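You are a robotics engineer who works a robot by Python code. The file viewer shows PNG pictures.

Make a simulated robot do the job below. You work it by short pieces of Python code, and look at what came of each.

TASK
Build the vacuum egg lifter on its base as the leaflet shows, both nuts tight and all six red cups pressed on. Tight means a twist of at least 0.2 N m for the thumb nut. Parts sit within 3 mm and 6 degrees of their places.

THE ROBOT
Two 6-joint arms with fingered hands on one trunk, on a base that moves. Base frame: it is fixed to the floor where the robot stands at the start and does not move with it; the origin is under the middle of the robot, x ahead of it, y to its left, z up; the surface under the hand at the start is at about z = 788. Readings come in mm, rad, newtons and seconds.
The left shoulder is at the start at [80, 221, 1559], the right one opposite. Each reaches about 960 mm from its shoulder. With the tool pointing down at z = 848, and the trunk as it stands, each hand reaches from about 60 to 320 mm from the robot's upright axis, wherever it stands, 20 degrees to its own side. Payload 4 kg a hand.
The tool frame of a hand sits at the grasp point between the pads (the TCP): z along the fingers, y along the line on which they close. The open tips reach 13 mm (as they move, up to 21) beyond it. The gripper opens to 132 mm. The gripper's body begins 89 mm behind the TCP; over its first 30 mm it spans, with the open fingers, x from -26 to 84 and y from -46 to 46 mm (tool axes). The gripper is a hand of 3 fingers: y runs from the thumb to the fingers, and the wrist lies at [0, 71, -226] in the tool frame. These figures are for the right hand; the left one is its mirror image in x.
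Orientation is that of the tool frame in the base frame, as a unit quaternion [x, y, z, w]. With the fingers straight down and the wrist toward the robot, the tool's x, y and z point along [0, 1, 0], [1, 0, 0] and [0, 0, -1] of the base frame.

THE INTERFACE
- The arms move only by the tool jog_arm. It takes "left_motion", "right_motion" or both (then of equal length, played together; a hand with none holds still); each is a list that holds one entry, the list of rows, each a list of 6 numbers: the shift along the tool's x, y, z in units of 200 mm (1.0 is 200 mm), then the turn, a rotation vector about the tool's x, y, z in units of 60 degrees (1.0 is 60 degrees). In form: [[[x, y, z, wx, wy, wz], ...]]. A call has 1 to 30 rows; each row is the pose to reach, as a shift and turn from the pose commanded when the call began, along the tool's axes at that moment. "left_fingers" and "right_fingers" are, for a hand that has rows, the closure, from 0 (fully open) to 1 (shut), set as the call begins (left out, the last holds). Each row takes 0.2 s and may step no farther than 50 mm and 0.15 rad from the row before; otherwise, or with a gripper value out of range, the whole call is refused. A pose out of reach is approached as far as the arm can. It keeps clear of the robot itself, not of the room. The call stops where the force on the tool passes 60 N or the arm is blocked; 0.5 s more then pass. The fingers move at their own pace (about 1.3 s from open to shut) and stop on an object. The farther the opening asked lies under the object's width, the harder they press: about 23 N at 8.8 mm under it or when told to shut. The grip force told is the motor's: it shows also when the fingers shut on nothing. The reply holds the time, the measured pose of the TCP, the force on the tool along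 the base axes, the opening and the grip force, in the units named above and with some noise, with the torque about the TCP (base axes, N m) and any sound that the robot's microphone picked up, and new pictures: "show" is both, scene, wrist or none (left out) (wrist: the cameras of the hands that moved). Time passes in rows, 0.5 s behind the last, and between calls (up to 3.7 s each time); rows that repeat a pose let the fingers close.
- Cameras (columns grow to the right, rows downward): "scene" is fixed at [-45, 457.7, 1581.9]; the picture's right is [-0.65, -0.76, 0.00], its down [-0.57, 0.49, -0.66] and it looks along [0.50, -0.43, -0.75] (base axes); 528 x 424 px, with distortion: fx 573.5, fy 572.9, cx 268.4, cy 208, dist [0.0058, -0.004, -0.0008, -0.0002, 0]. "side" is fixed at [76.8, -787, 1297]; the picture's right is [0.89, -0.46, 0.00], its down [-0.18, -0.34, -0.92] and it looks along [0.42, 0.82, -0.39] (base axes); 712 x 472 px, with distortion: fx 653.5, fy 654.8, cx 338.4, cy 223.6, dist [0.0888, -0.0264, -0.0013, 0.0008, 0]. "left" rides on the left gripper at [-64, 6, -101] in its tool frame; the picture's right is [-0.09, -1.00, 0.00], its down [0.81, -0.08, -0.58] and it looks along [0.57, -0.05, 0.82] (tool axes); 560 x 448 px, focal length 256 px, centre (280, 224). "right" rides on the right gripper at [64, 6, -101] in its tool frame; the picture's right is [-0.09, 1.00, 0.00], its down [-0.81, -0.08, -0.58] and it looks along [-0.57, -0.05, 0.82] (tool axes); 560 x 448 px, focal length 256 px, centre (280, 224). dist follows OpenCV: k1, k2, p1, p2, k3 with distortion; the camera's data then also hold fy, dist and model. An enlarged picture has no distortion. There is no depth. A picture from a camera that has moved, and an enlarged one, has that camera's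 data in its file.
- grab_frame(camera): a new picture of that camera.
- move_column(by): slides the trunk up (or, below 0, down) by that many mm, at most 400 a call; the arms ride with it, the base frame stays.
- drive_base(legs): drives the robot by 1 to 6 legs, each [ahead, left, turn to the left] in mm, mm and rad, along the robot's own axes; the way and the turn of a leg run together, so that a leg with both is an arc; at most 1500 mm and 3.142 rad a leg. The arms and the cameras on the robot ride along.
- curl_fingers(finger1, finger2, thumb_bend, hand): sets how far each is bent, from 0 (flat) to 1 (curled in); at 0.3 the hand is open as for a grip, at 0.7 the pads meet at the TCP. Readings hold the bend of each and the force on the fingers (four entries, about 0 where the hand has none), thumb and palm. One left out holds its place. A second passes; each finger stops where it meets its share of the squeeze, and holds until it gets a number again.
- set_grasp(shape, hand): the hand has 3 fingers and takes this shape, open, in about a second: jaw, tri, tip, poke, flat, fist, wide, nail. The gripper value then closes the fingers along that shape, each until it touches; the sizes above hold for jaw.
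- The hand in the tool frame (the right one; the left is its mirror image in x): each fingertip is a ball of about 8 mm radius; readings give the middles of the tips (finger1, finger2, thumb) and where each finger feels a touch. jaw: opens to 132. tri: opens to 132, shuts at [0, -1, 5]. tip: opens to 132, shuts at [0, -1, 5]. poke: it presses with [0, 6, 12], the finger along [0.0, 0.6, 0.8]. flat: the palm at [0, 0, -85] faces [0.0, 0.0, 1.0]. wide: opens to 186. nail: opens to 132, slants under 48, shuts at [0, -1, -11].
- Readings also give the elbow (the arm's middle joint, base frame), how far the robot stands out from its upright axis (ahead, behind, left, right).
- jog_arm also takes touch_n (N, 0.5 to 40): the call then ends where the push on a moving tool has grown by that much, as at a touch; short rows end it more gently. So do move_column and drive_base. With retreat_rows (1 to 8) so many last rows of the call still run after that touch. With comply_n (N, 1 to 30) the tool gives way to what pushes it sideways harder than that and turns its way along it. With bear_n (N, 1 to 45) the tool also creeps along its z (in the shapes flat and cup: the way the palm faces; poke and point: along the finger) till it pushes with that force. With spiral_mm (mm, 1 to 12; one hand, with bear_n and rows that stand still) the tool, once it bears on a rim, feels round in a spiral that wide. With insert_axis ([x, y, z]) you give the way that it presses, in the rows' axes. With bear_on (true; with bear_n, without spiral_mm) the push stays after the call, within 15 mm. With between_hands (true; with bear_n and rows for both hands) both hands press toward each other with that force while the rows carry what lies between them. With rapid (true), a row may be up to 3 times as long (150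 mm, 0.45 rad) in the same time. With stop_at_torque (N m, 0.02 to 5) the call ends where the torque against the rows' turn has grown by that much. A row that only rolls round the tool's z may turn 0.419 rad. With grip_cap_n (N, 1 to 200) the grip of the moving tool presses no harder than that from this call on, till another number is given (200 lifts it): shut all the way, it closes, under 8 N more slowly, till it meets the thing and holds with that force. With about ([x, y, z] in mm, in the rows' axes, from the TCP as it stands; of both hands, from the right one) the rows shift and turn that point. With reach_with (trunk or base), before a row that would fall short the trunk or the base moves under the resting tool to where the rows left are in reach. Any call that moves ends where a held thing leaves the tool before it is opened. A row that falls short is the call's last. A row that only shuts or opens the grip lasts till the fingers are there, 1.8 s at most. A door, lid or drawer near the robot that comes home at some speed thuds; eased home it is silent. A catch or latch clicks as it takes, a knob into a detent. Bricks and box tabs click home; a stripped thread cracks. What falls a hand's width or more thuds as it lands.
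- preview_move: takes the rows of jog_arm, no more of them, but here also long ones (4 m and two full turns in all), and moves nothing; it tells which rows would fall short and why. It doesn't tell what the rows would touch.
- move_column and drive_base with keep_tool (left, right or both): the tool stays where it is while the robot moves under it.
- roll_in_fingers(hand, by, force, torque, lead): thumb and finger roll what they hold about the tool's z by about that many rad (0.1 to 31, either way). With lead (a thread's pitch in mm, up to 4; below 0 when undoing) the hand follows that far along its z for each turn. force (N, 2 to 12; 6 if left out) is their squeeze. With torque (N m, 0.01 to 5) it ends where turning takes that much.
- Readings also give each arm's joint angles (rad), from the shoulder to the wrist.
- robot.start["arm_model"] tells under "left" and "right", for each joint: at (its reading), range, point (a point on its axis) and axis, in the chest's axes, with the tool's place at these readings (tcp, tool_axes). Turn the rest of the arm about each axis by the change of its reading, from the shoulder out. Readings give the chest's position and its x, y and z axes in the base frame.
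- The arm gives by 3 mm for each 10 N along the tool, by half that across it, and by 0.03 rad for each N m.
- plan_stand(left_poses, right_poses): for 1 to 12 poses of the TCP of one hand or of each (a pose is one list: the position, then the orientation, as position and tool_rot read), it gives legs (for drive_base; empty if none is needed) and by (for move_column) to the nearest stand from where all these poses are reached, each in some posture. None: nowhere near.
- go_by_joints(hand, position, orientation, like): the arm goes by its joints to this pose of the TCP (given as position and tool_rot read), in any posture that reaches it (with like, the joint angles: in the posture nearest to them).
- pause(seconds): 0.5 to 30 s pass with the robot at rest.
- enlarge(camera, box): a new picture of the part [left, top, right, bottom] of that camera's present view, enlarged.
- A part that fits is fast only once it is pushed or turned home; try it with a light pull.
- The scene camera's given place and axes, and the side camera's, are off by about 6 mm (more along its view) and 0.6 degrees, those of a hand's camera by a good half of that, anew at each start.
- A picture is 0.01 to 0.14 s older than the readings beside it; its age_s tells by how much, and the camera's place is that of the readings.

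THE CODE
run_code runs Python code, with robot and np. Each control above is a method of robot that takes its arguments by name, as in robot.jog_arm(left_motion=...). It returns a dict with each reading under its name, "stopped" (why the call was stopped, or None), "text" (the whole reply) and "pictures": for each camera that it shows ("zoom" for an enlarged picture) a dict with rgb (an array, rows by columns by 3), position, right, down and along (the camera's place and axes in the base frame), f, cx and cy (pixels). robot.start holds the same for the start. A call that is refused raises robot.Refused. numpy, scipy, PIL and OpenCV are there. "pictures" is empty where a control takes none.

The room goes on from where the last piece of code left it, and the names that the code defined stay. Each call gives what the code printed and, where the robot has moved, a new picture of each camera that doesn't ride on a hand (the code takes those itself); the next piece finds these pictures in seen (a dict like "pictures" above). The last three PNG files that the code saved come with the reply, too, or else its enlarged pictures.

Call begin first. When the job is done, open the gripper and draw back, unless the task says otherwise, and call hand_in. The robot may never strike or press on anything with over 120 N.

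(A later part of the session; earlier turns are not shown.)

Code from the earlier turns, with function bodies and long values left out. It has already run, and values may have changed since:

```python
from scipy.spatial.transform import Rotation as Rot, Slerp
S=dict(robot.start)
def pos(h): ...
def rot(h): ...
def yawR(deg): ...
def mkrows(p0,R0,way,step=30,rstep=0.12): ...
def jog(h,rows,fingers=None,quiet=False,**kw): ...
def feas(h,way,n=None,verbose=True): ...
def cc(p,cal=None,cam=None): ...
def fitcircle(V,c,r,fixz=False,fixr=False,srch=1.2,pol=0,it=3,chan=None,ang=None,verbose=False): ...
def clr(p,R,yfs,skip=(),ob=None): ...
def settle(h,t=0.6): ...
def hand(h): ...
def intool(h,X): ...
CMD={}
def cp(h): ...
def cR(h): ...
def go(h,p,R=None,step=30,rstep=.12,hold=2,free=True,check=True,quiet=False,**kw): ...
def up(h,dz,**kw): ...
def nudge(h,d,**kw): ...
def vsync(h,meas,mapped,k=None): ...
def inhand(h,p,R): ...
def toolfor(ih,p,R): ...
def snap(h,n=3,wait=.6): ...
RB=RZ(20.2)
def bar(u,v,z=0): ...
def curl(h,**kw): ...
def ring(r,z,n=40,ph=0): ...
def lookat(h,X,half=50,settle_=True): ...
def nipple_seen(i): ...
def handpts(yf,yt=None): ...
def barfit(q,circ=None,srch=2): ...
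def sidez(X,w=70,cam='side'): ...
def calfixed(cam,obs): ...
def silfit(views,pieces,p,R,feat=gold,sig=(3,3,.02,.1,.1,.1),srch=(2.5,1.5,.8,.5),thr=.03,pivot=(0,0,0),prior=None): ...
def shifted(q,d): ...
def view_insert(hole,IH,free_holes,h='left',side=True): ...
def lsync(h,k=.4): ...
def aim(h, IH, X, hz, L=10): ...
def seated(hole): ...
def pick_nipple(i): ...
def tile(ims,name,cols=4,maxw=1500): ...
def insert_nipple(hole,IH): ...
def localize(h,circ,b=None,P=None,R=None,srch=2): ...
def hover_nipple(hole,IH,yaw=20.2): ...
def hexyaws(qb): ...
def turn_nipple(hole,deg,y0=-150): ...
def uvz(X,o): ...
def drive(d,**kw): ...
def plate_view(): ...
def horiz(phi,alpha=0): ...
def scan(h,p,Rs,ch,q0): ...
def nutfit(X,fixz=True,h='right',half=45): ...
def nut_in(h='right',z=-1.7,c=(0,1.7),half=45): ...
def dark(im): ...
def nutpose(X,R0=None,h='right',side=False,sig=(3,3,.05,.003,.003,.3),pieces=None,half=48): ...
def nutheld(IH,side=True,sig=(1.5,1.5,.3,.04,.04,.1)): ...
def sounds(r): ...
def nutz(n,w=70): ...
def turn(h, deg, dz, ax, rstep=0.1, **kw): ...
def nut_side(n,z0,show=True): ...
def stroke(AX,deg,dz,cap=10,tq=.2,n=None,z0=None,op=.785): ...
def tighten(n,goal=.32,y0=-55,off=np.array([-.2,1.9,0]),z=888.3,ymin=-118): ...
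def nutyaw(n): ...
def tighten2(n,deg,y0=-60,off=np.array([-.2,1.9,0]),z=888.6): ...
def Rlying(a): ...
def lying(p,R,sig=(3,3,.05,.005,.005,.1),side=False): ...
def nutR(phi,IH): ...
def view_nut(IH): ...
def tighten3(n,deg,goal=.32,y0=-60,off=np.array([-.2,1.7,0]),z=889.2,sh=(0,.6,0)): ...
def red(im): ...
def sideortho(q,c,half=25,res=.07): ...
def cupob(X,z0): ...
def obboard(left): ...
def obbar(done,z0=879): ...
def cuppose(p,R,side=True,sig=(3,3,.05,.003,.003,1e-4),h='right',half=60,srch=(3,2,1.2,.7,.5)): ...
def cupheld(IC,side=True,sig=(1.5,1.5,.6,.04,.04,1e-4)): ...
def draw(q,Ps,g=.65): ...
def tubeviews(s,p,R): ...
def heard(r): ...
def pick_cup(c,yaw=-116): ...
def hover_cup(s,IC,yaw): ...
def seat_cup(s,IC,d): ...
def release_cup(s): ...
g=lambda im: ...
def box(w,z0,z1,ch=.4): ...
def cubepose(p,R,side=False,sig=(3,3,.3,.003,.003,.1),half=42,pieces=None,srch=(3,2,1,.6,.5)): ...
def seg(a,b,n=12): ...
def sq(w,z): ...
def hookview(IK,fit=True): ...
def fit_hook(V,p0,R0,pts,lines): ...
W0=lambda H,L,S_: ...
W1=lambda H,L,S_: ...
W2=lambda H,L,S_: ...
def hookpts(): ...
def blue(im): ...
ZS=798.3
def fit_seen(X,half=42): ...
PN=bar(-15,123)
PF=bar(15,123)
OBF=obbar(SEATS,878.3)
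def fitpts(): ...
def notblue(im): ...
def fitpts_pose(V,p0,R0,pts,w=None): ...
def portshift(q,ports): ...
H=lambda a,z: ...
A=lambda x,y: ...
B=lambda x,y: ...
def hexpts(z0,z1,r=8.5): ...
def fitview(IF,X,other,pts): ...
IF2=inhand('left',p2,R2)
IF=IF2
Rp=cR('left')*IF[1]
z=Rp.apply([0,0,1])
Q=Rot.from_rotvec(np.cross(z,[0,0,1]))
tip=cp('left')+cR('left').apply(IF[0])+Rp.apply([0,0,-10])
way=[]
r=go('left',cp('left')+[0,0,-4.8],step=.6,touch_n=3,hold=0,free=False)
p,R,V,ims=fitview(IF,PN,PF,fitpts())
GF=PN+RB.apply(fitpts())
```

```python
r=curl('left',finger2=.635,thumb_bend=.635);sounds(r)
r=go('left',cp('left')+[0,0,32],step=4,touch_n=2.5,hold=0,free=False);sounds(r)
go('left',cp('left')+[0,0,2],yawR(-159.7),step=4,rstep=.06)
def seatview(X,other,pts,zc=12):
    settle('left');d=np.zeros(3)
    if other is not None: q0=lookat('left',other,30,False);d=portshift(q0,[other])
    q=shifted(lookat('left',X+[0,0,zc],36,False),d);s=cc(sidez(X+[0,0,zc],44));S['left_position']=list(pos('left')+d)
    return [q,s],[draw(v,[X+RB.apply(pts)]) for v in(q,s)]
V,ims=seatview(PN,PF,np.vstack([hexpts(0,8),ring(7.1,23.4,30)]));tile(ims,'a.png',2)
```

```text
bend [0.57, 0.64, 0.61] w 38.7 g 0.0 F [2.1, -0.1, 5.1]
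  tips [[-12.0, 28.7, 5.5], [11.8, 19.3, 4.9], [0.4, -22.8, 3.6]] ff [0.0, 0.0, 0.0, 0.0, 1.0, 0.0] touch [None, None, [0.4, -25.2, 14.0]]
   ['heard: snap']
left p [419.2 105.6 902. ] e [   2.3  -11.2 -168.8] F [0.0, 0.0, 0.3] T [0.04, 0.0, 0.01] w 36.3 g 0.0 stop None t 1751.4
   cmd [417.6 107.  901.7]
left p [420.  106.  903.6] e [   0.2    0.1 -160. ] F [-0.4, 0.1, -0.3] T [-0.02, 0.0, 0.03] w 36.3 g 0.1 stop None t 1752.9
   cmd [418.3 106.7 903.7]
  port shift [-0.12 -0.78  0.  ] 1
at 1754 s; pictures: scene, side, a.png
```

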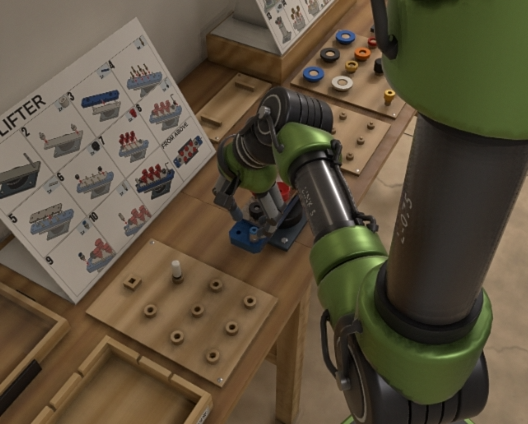

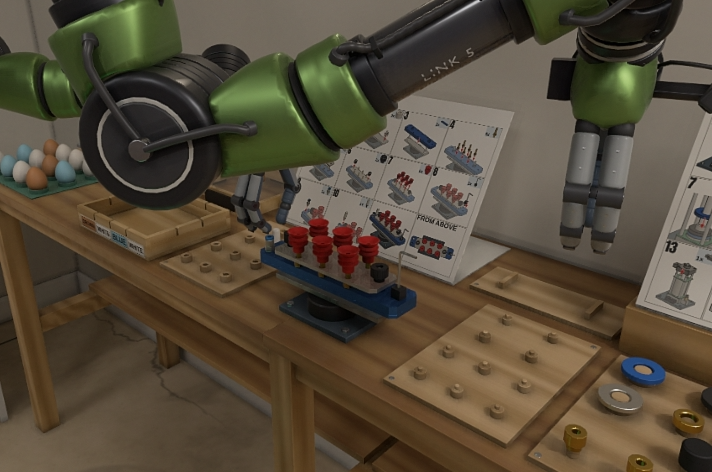

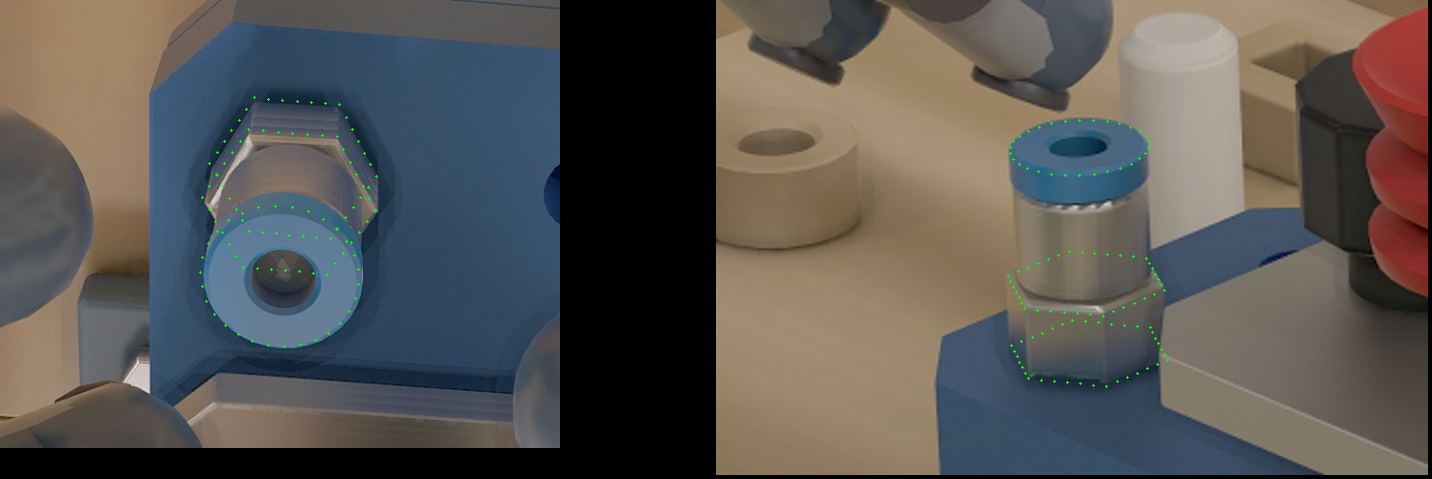

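```python
def press_top(X,ztop,Rr,fmax=7):
    th=np.array(S['left_fingertips'][2])+[0,-1.8,10.6];T=np.r_[X[:2],ztop]
    tp=T-Rr.apply(th);print('clear',clr(tp,Rr,[(28.7,20,-20.5)],ob=OBF))
    go('left',[*tp[:2],max(cp('left')[2],tp[2]+8)],Rr,step=6,quiet=True)
    r=go('left',tp+[0,0,-3],Rr,step=1,touch_n=2,hold=0,free=False);sounds(r);hand('left');Fz=[]
    for i in range(8):
        r=go('left',cp('left')+[0,0,-.7],step=1,hold=2,free=False,quiet=True);sounds(r);Fz.append((r['left_position'][2],r['left_wrist_force'][2]))
        if Fz[-1][1]>fmax: break
    print(Fz);hand('left');s=cc(sidez(T-[0,0,6],50));up('left',18,step=3,free=False,quiet=True);return g(s['rgb'])
lsync('left',.4)
im=press_top(PN,878.2,yawR(-159.7))
V,ims=seatview(PN,PF,np.vstack([hexpts(0,8),ring(7.1,23.4,30)]));tile([im]+ims,'a.png',2)
```

```text
clear (15.7, 'sL')
left p [391.4  94.8 894.2] e [   0.     0.2 -159.5] F [-0.6, 0.6, 0.6] T [-0.02, -0.05, 0.03] w 36.3 g 0.0 stop stopped in row 13 (left hand): the force on the tool changed by as much as was asked; the commanded pose now lies on the row's line, as far along as the tool got t 1758.0
   cmd [392.1  92.8 894.2]
  tips [[-12.0, 28.7, 5.5], [11.3, 19.3, 5.1], [-0.1, -20.8, 3.9]] ff [0.0, 0.0, 0.0, 0.0, 0.1, 0.0] touch [None, None, [0.4, -25.2, 14.0]]
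[(893.7, 0.7), (893.0, 3.9), (893.2, 4.8), (893.3, 4.8), (893.9, 8.0)]
  tips [[-12.0, 28.7, 5.5], [11.3, 19.3, 5.1], [-0.7, -21.5, 4.0]] ff [0.1, 0.1, 0.0, 0.0, 8.7, 0.0] touch [None, None, [-1.1, -21.8, 14.7]]
  port shift [-0.46 -0.74  0.  ] 1
at 1764 s; pictures: scene, side, a.png
```

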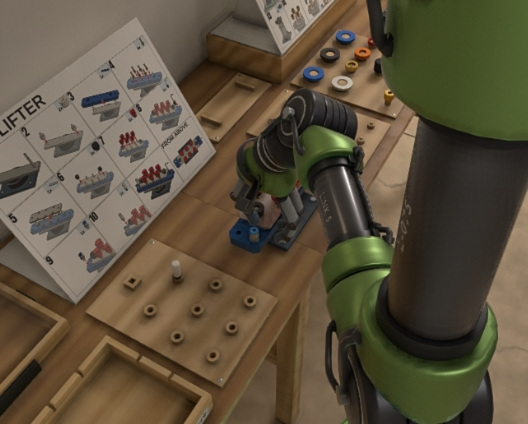

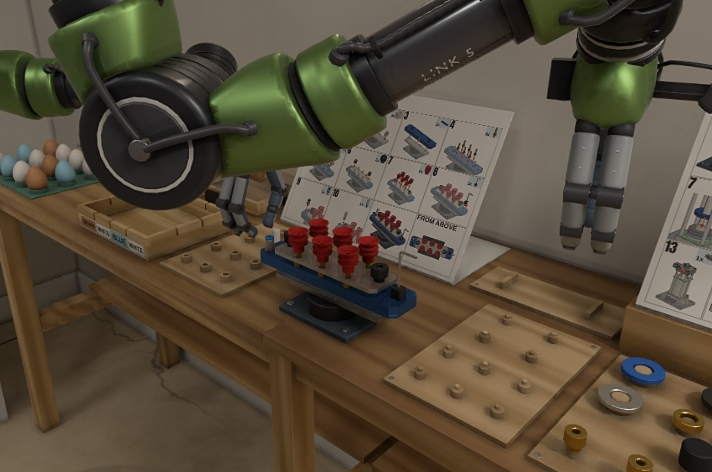

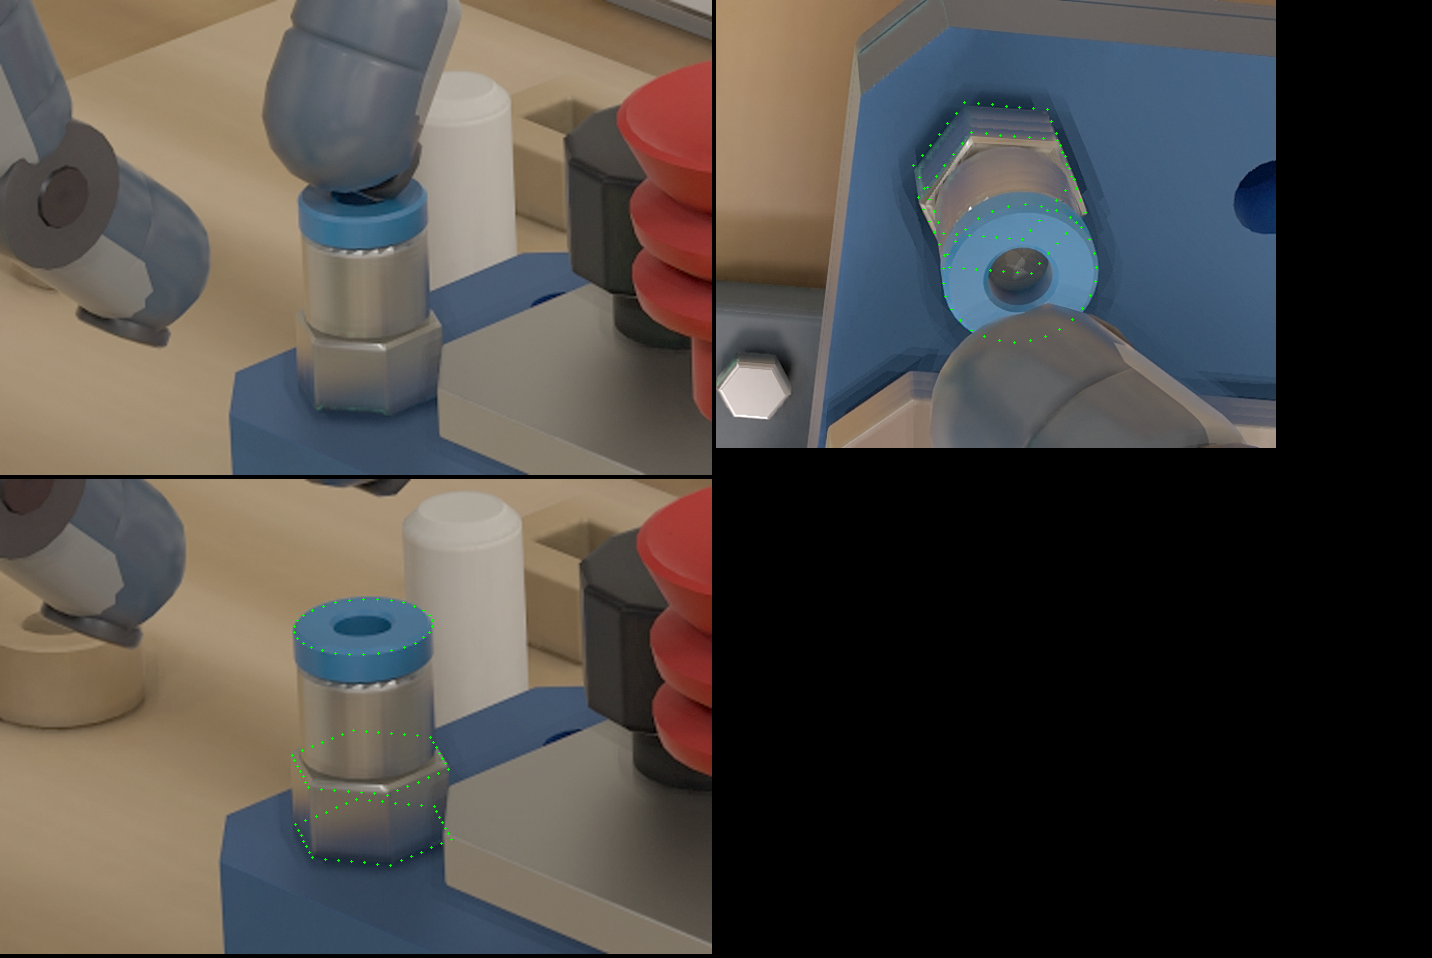

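```python
OBS=dict(OBF);OBS['fit']=[(PN[0],PN[1],7.2,854,878.3),(PN[0],PN[1],8.5,854,863)]
OBS['plate']=[(*bar(u,100)[:2],3,863,868.3) for u in range(-22,23,2)]
for y in(-135,-140,-145,-150,-155):
    print(y,[(z,clr(PF-yawR(y).apply([6.1,.6,z]),yawR(y),[(56,13.5,-11.5)],ob=OBS),clr(PF-yawR(y).apply([6.1,.6,z]),yawR(y),[(56,17,-18)],ob=OBS)) for z in(22.5,25,27.5)])
SILP=[np.vstack([ring(6.95,5,48),ring(6.95,33.5,48),ring(5,36,48)])]
def silpts(): return np.vstack([hexpts(0,5,7.5),ring(6.95,33.5,30),ring(5,36,24),ring(3.9,-10,20)])
def white(im):
    f=im.astype(np.float32)+3;return np.minimum((f[...,2]-f[...,0])/f.sum(-1),-.0)*1.2+np.log(f.min(-1))*.08
def sil_seen(X,R=None,sig=(3,3,.2,.002,.002,1e-4),half=50):
    q=lookat('left',np.array(X)+[0,0,20],half)
    p,R,ims=silfit([q],SILP,X,R or RB,feat=white,sig=sig,srch=(3,2,1,.5),pivot=(0,0,22),thr=.02)
    print('  sil',p.round(1),np.degrees(R.apply([0,0,1])[:2]).round(1),'in tool',intool('left',p).round(1));return p,R,[draw(q,[p+R.apply(silpts())])]
up('left',25,step=8,quiet=True)
SX=np.array([471.8,220.5,ZS]);OS=np.array([6.1,.6,25.0]);Rs=yawR(-145)
go('left',np.r_[(SX-Rs.apply(OS))[:2],935],Rs,step=20,quiet=True)
curl('left',finger1=.4,finger2=.635,thumb_bend=.635)
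go('left',SX-Rs.apply(OS)+[0,0,42],Rs,step=12)
p,R,ims=sil_seen(SX)
tile(ims+[snap('left',1)['rgb']],'a.png',2)
```

```text
-135 [(22.5, (-2.2, 'sL'), (-2.5, 'sL')), (25, (-2.1, 'sL'), (-2.3, 'sL')), (27.5, (-1.6, 'sL'), (-2.2, 'sL'))]
-140 [(22.5, (-0.2, 'sL'), (-0.1, 'sL')), (25, (-0.0, 'sL'), (-0.1, 'sL')), (27.5, (0.2, 'sL'), (-0.0, 'sL'))]
-145 [(22.5, (1.4, 'fit'), (-0.1, 'fit')), (25, (2.1, 'sL'), (0.6, 'fit')), (27.5, (2.1, 'sL'), (1.7, 'fit'))]
-150 [(22.5, (-0.1, 'fit'), (-1.8, 'fit')), (25, (1.1, 'fit'), (-1.1, 'fit')), (27.5, (2.2, 'fit'), (0.1, 'fit'))]
-155 [(22.5, (-1.5, 'fit'), (-3.5, 'fit')), (25, (-0.2, 'fit'), (-2.6, 'fit')), (27.5, (1.1, 'fit'), (-1.3, 'fit'))]
  bend [0.44, 0.63, 0.63] w 57.2 g 0.1 F [-0.5, 0.5, 0.1]
  tips [[-12.3, 49.7, 7.1], [11.3, 19.3, 5.1], [0.5, -20.7, 5.1]] ff [0.1, 0.0, 0.0, 0.0, 0.1, 0.0] touch [None, None, [-1.1, -21.8, 14.7]]
left p [468.8 226.5 863.5] e [  -0.1   -0.1 -145.2] F [0.3, 0.6, 0.7] T [-0.04, -0.01, 0.02] w 64.1 g 0.2 stop None t 1772.3
   cmd [468.8 225.9 865. ]
  sil inl 0.98 found [1.0]
  sil [472.1 220.1 798.3] [ 0. -0.] in tool [ 7.3  0.7 65.4]
at 1774 s; pictures: scene, side, a.png
```

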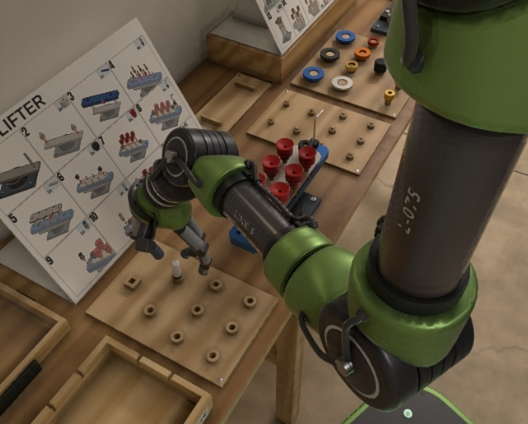

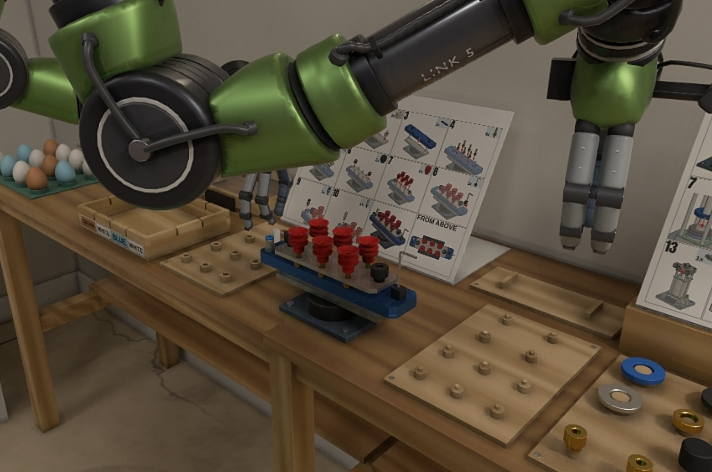

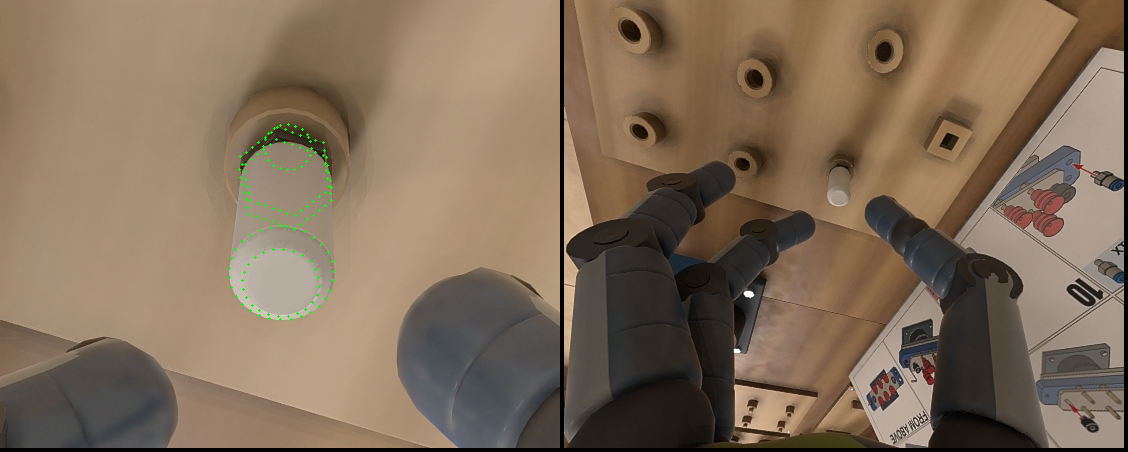

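```python
OS=np.array([6.1,.6,26.5]);SX=np.array([472.0,220.2,ZS]);vsync('left',p,SX)
r=go('left',SX-Rs.apply(OS),Rs,step=4,touch_n=2.5,hold=0,free=False);assert not r['stopped']
for t in range(5):
    p,R,ims0=sil_seen(SX);e=intool('left',p)-OS
    if abs(e[0]*.9-e[1]*.43)<.5 and abs(e[0]*.43+e[1]*.9)<1.0: break
    nudge('left',[e[0]*.7,e[1]*.7,0],quiet=True)
curl('left',finger2=.77,thumb_bend=.77)
p,R,ims=sil_seen(SX,sig=(1.5,1.5,.2,.03,.03,1e-4))
tile(ims0+ims,'a.png',2)
```

```text
vsync [-0.26  0.64] 0.36
left p [468.5 225.4 825.2] e [  -0.1   -0.1 -145.2] F [0.6, -0.2, 0.2] T [0.0, 0.02, -0.01] w 64.1 g 0.1 stop None t 1776.2
   cmd [469.  225.5 824.8]
  sil inl 0.72 found [0.86]
  sil [472.  218.7 798.4] [ 0. -0.] in tool [ 7.1  1.2 26.7]
  sil inl 0.9 found [0.91]
  sil [471.4 220.8 798.3] [-0. -0.] in tool [ 5.8 -0.1 26.5]
  bend [0.4, 0.69, 0.67] w 56.0 g 2.3 F [-0.4, 0.6, 0.1]
  tips [[-11.7, 56.2, 4.8], [12.0, 12.6, 2.1], [0.2, -13.4, 3.6]] ff [0.1, 2.1, 0.0, 0.0, 2.4, 0.0] touch [None, [9.6, 7.7, 2.3], [3.0, -6.4, 3.4]]
  sil inl 0.93 found [0.75]
  sil [471.  220.1 798.3] [-0.2  0. ] in tool [ 6.2  0.7 26.5]
at 1780 s; pictures: scene, side, a.png
```

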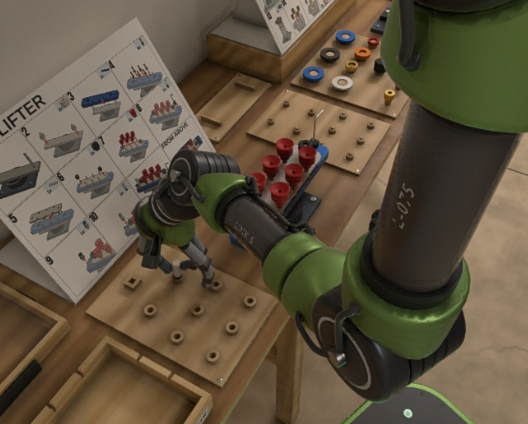

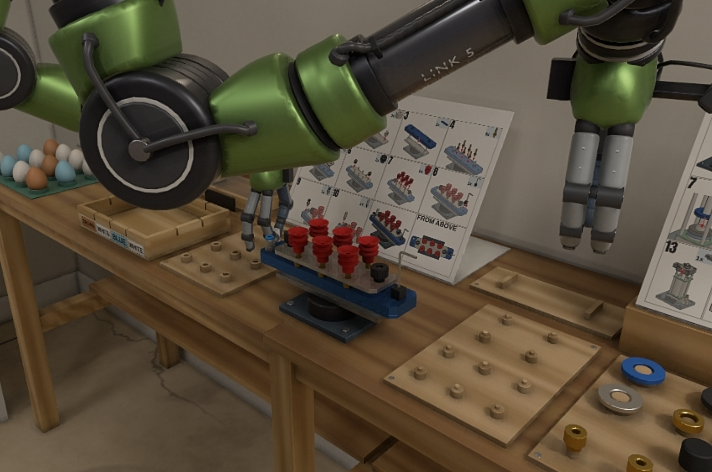

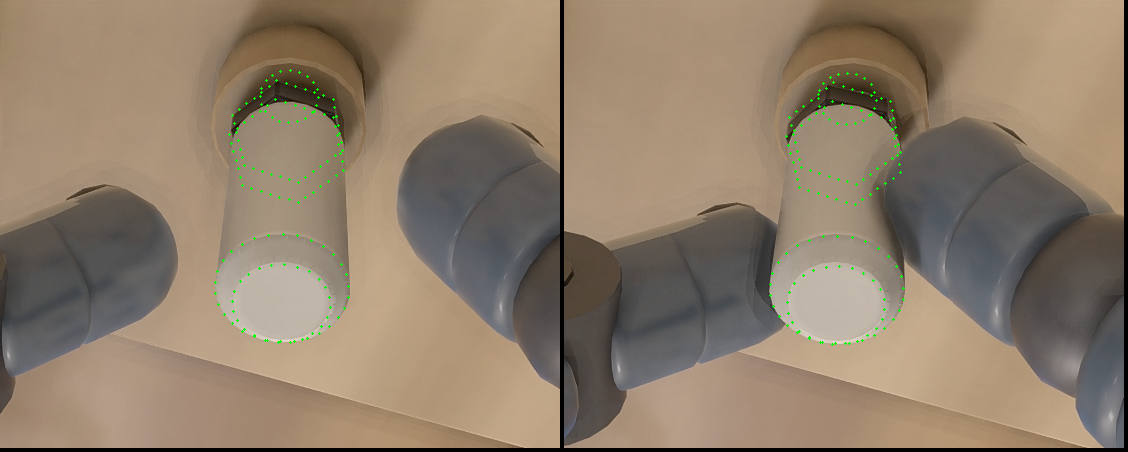

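```python
curl('left',finger2=.785,thumb_bend=.785)
r=up('left',16,step=2,free=False);sounds(r);hand('left')
p,R,ims=sil_seen(p+[0,0,16],R,sig=(1.5,1.5,.3,.05,.05,1e-4));IS=inhand('left',p,R)
tile(ims,'a.png',2)
if S['left_gripper_force']>2 and np.degrees(np.arccos(R.apply([0,0,1])[2]))<10:
    go('left',[*cp('left')[:2],945],step=12,quiet=True)
    tp,Rt=toolfor(IS,PF+[0,0,58],cR('left')*IS[1]);go('left',tp,Rt,step=15,quiet=True)
    go('left',tp-[0,0,36],Rt,step=5);hand('left')
    settle('left');p,R=pos('left')+rot('left').apply(IS[0]),rot('left')*IS[1]
    V=[lookat('left',p+[0,0,12],56,False),cc(sidez(p+[0,0,8],64))]
    tile([draw(q,[p+R.apply(silpts()),PF+ring(4.05,0,24)]) for q in V]+ims,'a.png',2)
```

```text
bend [0.4, 0.68, 0.67] w 54.7 g 3.6 F [-0.2, 1.2, 0.9]
  tips [[-11.7, 56.2, 4.8], [12.5, 13.4, 2.2], [-0.6, -10.3, 2.5]] ff [0.0, 3.7, 0.0, 0.1, 4.2, 0.0] touch [None, [9.1, 6.2, 2.4], [3.0, -5.7, 3.1]]
left p [467.7 224.3 841.1] e [   0.     0.  -145.2] F [0.5, -0.4, 0.1] T [0.02, 0.01, -0.01] w 54.5 g 4.4 stop None t 1782.6
   cmd [469.  224.7 840.8]
  tips [[-11.7, 56.2, 4.8], [12.5, 13.4, 2.2], [-0.6, -10.3, 2.5]] ff [0.0, 3.9, 0.0, 0.1, 4.0, 0.0] touch [None, [9.2, 8.5, 2.5], [2.5, -4.2, 3.0]]
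  sil inl 0.95 found [0.76]
  sil [470.  218.3 814.3] [0.3 0.5] in tool [ 6.4  1.8 26.8]
left p [440.6 116.3 904. ] e [  -0.2   -0.1 -145. ] F [0.0, -0.2, 0.3] T [0.0, 0.01, -0.01] w 54.5 g 3.8 stop None t 1790.9
   cmd [439.4 117.2 903.6]
  tips [[-11.7, 56.2, 4.8], [12.5, 13.4, 2.2], [-0.6, -10.3, 2.5]] ff [0.1, 3.9, 0.0, 0.1, 3.9, 0.0] touch [None, [9.0, 8.7, 2.2], [4.0, -5.3, 3.4]]
at 1792 s; pictures: scene, side, a.png
```

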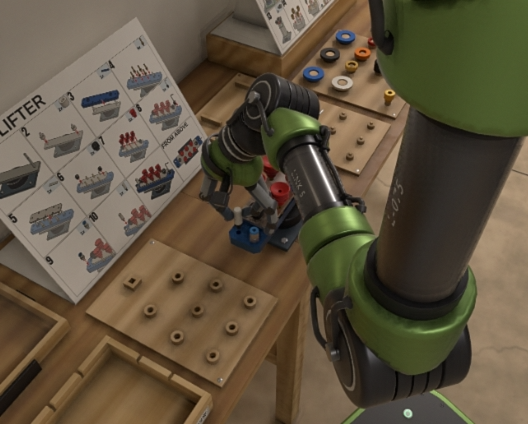

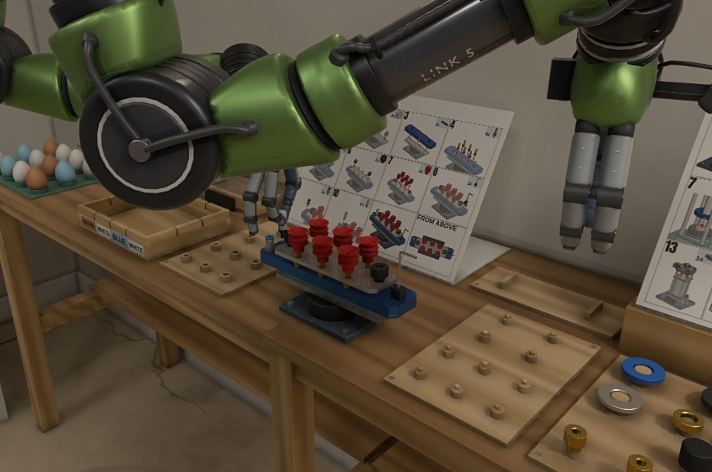

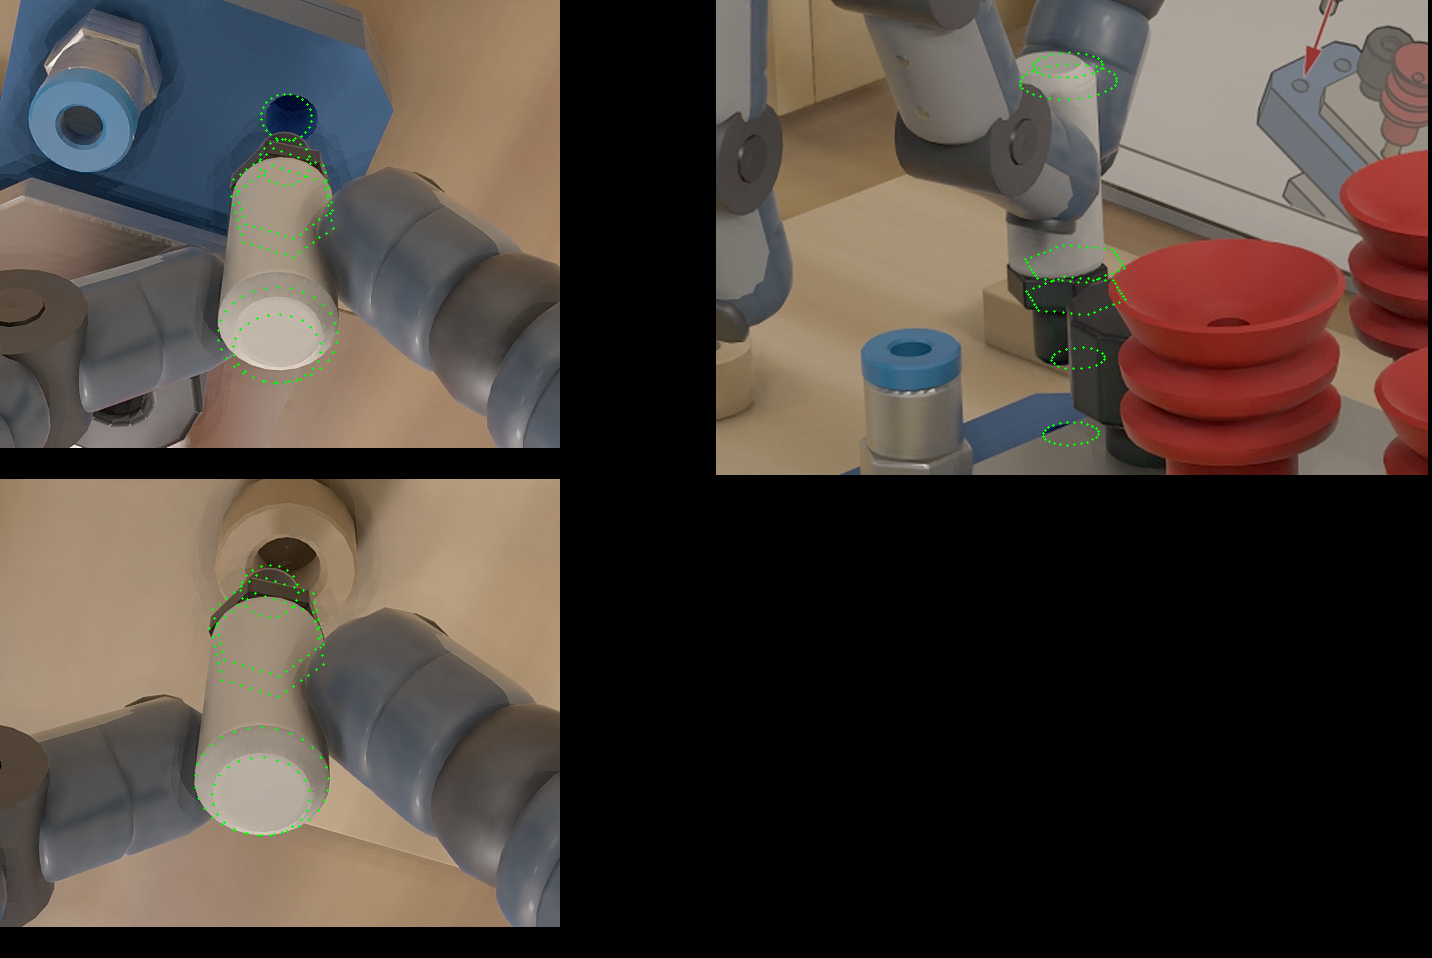

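```python
def bright(im): return np.log(im.astype(np.float32).min(-1)+6)*.2
def capshift(q):
    x=fitcircle([q],PN+[0,0,23.5],3.35,fixz=True,srch=2);d=np.zeros(3)
    if x and x[2]>45: d=PN+[0,0,23.5]-x[0][:3]
    return d,x
def sil_view(IS,sig=(2,2,.4,.05,.05,1e-4),port=True):
    settle('left');p0=pos('left')+rot('left').apply(IS[0])
    q=lookat('left',p0+[0,0,12],58,False);q0=lookat('left',PN+[0,0,23],30,False);d,x=capshift(q0)
    dp=portshift(q,[PF]) if port else d
    print('  cap shift',d.round(2),x and (round(x[0][3],2),x[1],x[2]))
    q=shifted(q,d);S['left_position']=list(pos('left')+d);p0=pos('left')+rot('left').apply(IS[0]);s=cc(sidez(p0+[0,0,10],64))
    p,R,ims=silfit([q,s],SILP,p0,rot('left')*IS[1],feat=bright,sig=sig,srch=(2.5,1.5,1,.5),pivot=(0,0,24),thr=.02)
    print('  lean',np.degrees(R.apply([0,0,1])[:2]).round(1),'tip off',(p+R.apply([0,0,-10])-PF).round(2),'pinch point in tool',intool('left',p+R.apply([0,0,24])).round(2),'true-cmd',(pos('left')-cp('left')).round(1),S['left_wrist_force'])
    return p,R,[q,s],[draw(v,[p+R.apply(silpts()),PF+ring(4.05,0,24)]) for v in(q,s)]
p,R,V,ims0=sil_view(IS);IS=inhand('left',p,R)
p,R,V,ims=sil_view(IS);IS=inhand('left',p,R);hand('left')
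tile(ims0+ims,'a.png',2)
```

```text
port shift [-0.87 -0.38  0.  ] 1
  cap shift [-0.93  0.05  0.  ] (np.float64(3.26), 0.1, 72)
  sil inl 0.83 found [0.82, 0.67]
  lean [0.1 1.1] tip off [-0.8   0.01 12.57] pinch point in tool [5.67 1.63 1.99] true-cmd [-0.7  0.1 -0.3] [0.4, 1.7, 0.6]
  port shift [-0.82 -0.36  0.  ] 1
  cap shift [-0.91  0.05  0.  ] (np.float64(3.26), 0.1, 72)
  sil inl 0.87 found [0.83, 0.65]
  lean [-0.   1.2] tip off [-0.81  0.04 12.79] pinch point in tool [5.52 1.64 1.76] true-cmd [-0.7  0.1 -0.3] [-0.7, 0.5, 0.3]
  tips [[-11.7, 56.2, 4.8], [12.5, 13.4, 2.2], [-0.6, -10.3, 2.5]] ff [0.0, 3.9, 0.0, 0.0, 3.9, 0.0] touch [None, [8.7, 7.8, 2.5], [3.1, -4.5, 2.5]]
at 1793 s; pictures: scene, side, a.png
```

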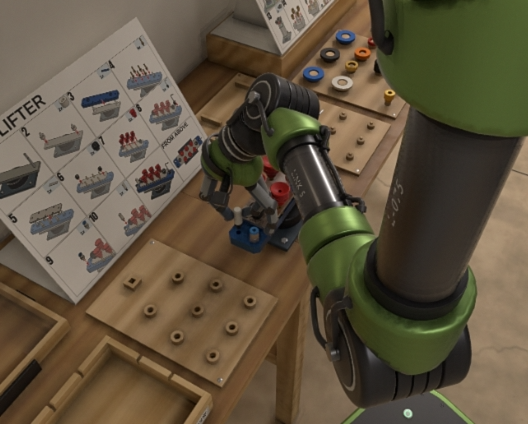

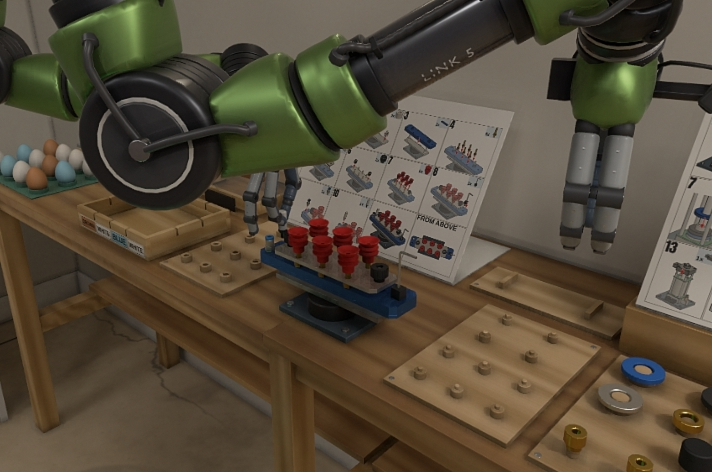

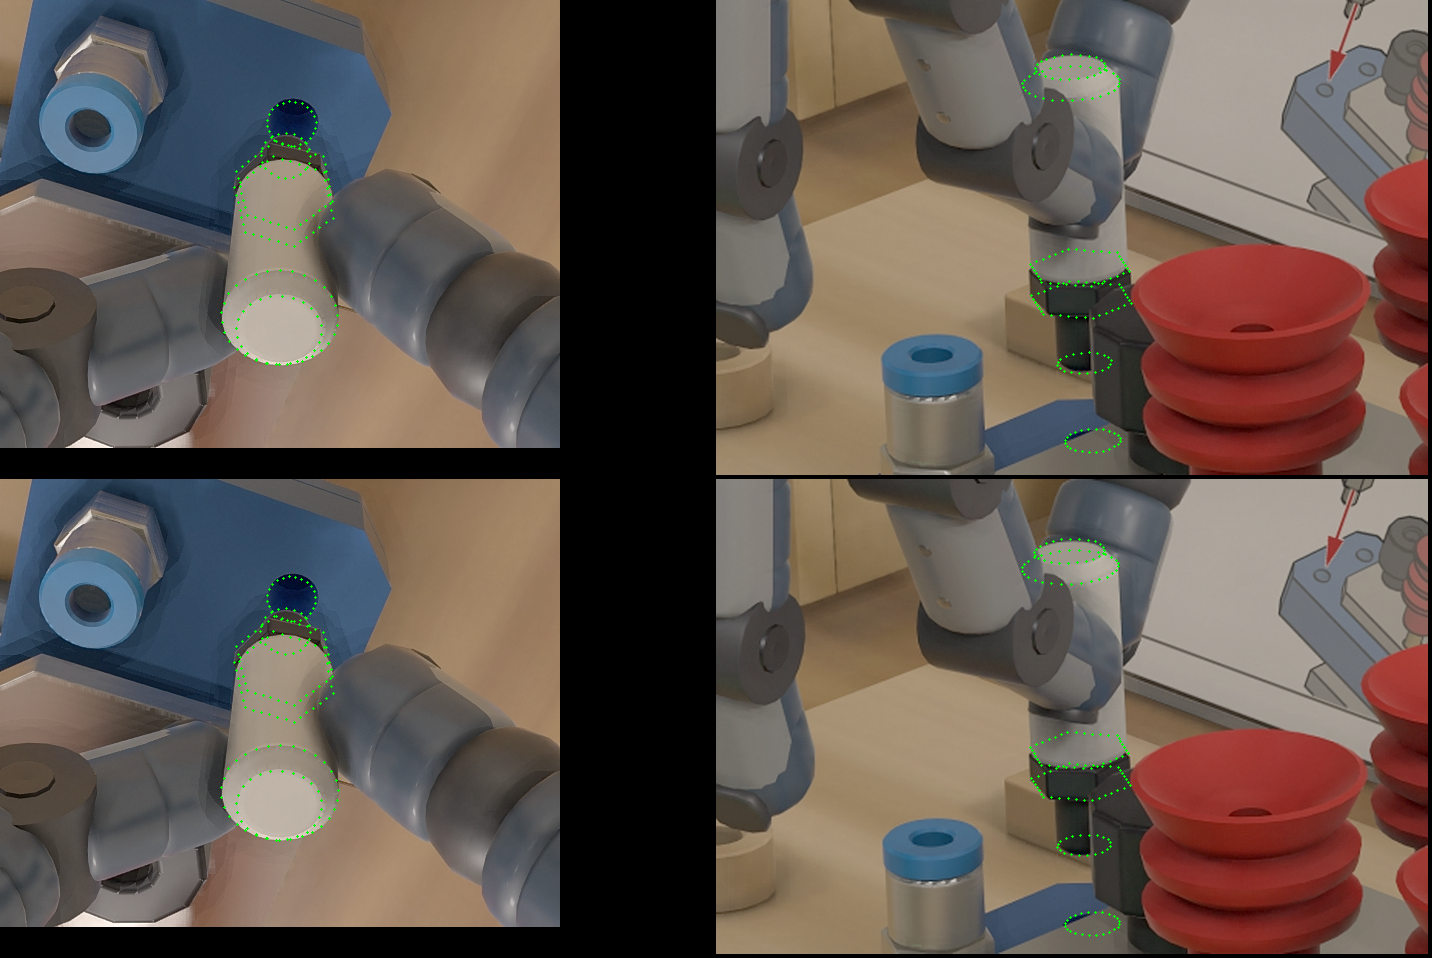

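```python
lsync('left',.4)
Rp=cR('left')*IS[1];Q=Rot.from_rotvec(np.cross(Rp.apply([0,0,1]),[0,0,1]))
tp,Rt=toolfor(IS,PF+[0,0,12.2],Q*Rp);go('left',tp,Rt,step=2,rstep=.02,free=False)
p,R,V,ims=sil_view(IS,sig=(1,1,.3,.03,.03,1e-4),port=False);IS=inhand('left',p,R)
tile(ims,'a.png',2)
```

```text
left p [439.  117.  892.6] e [  -1.     0.6 -145.2] F [0.2, 0.2, -0.6] T [-0.01, -0.04, 0.02] w 54.5 g 4.0 stop None t 1794.4
   cmd [439.6 116.5 892.8]
  cap shift [-0.29 -0.76  0.  ] (np.float64(3.29), 0.08, 70)
  sil inl 0.83 found [0.83, 0.57]
  lean [-0.1 -0. ] tip off [-0.6   0.21  1.65] pinch point in tool [5.66 1.64 1.96] true-cmd [-0.7  0.3 -0.4] [-0.6, 0.9, 0.1]
at 1795 s; pictures: scene, side, a.png
```

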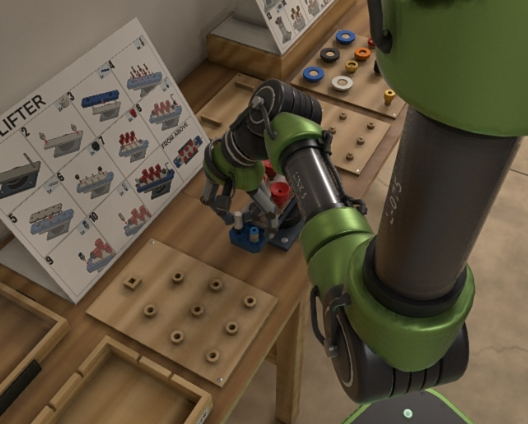

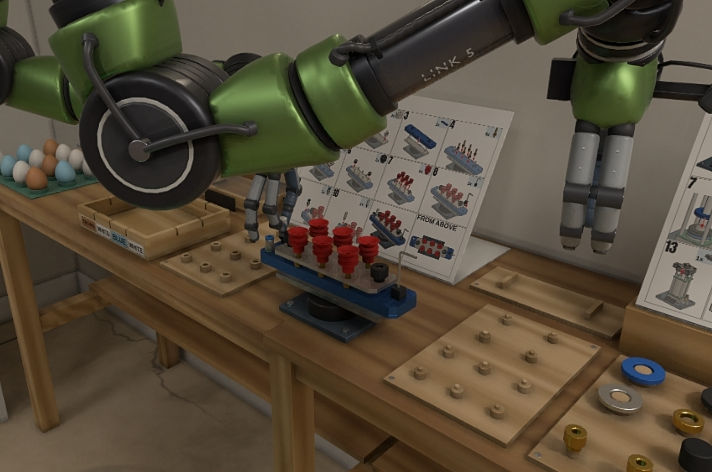

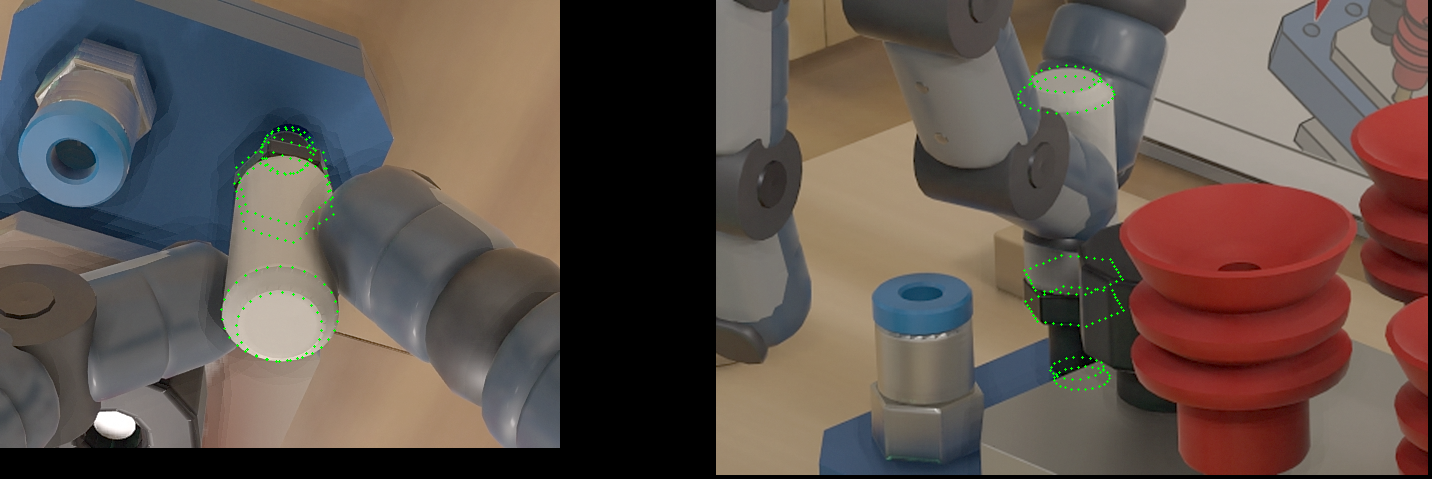

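```python
rows=mkrows(cp('left'),cR('left'),[(cp('left')+[.45,.05,-.5],cR('left'))],1,.1)
go('left',cp('left')+[.45,.05,-.4],step=1,free=False,quiet=True,hold=1)
r=go('left',cp('left')+[0,0,-5],step=.5,touch_n=2.5,hold=0,free=False);sounds(r);hand('left')
p,R,V,ims=sil_view(IS,sig=(2,2,1,.08,.08,1e-4),port=False)
tile(ims,'a.png',2)
```

```text
left p [440.3 116.5 887.9] e [  -1.     0.6 -145.2] F [0.6, -0.3, 1.0] T [0.01, -0.02, -0.02] w 53.2 g 2.7 stop None t 1797.7
   cmd [440.  116.5 887.4]
  tips [[-11.7, 56.2, 4.8], [11.8, 10.9, 0.7], [0.9, -10.8, 3.1]] ff [0.1, 2.4, 0.1, 0.0, 2.4, 0.1] touch [None, [9.0, 6.6, 1.4], [3.5, -4.4, 1.9]]
  cap shift [-0.43  0.34  0.  ] (np.float64(3.3), 0.09, 72)
  sil inl 0.7 found [0.82, 0.56]
  lean [ 1.3 -0.3] tip off [ 0.03  0.17 -3.25] pinch point in tool [6.25 1.62 2.34] true-cmd [-0.   0.6  0.5] [0.3, -0.5, 0.2]
at 1798 s; pictures: scene, side, a.png
```

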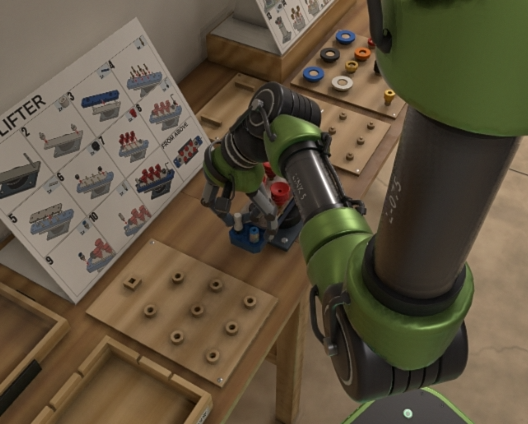

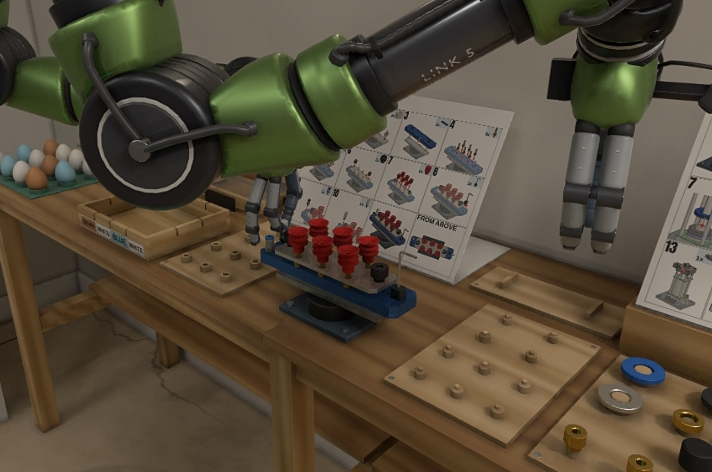

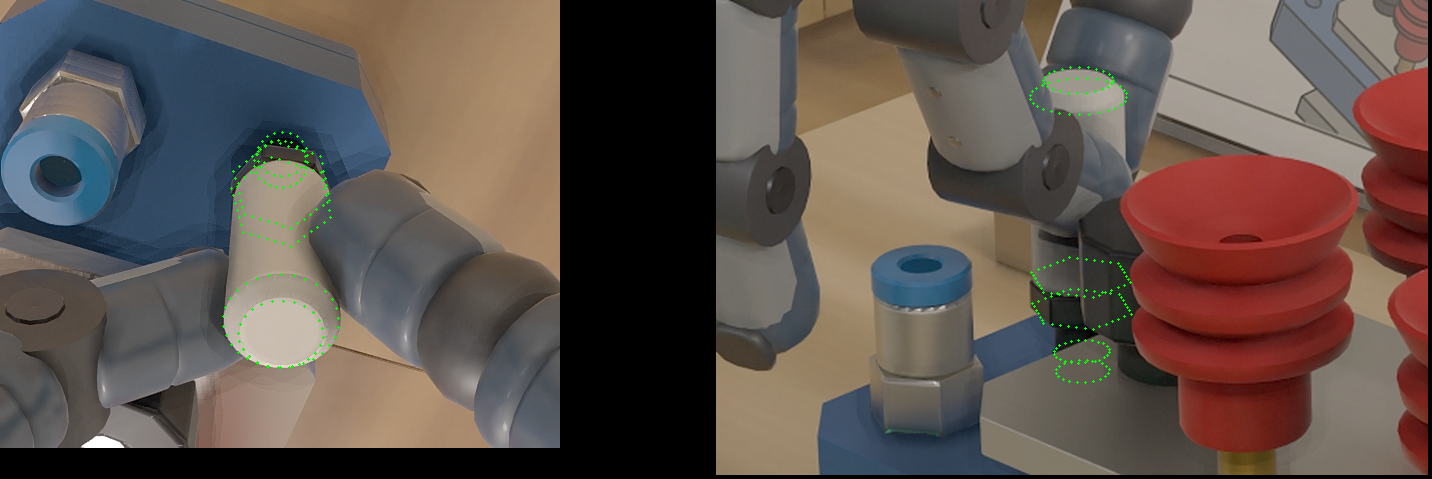

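```python
IS=inhand('left',p,R)
r=go('left',cp('left')+[0,-.2,-4.8],step=.6,touch_n=2.5,hold=0,free=False);sounds(r);hand('left')
p,R,V,ims=sil_view(IS,sig=(2,2,1,.08,.08,1e-4),port=False)
q=lookat('left',p+[0,0,3],20,False);q=shifted(q,capshift(lookat('left',PN+[0,0,23],30,False))[0])
tile(ims+[draw(q,[p+RB.apply(hexpts(0,5,7.5))],.45)],'a.png',2)
```

```text
left p [441.7 116.9 881.8] e [  -1.     0.6 -145.2] F [-0.3, 0.0, 0.0] T [0.0, 0.02, -0.03] w 53.2 g 2.4 stop None t 1800.3
   cmd [440.  116.3 882.6]
  tips [[-11.7, 56.2, 4.8], [11.8, 10.9, 0.7], [0.9, -10.8, 3.1]] ff [0.0, 2.4, 0.0, 0.0, 2.5, 0.1] touch [None, [9.2, 6.5, 2.0], [3.2, -5.4, 2.7]]
  cap shift [-0.46 -0.07  0.  ] (np.float64(3.3), 0.06, 70)
  sil inl 0.84 found [0.83, 0.54]
  lean [ 1.6 -0.1] tip off [ 0.19 -0.12 -8.24] pinch point in tool [5.66 1.58 1.52] true-cmd [ 0.6  0.1 -0.5] [-0.1, -1.8, -0.1]
at 1801 s; pictures: scene, side, a.png
```

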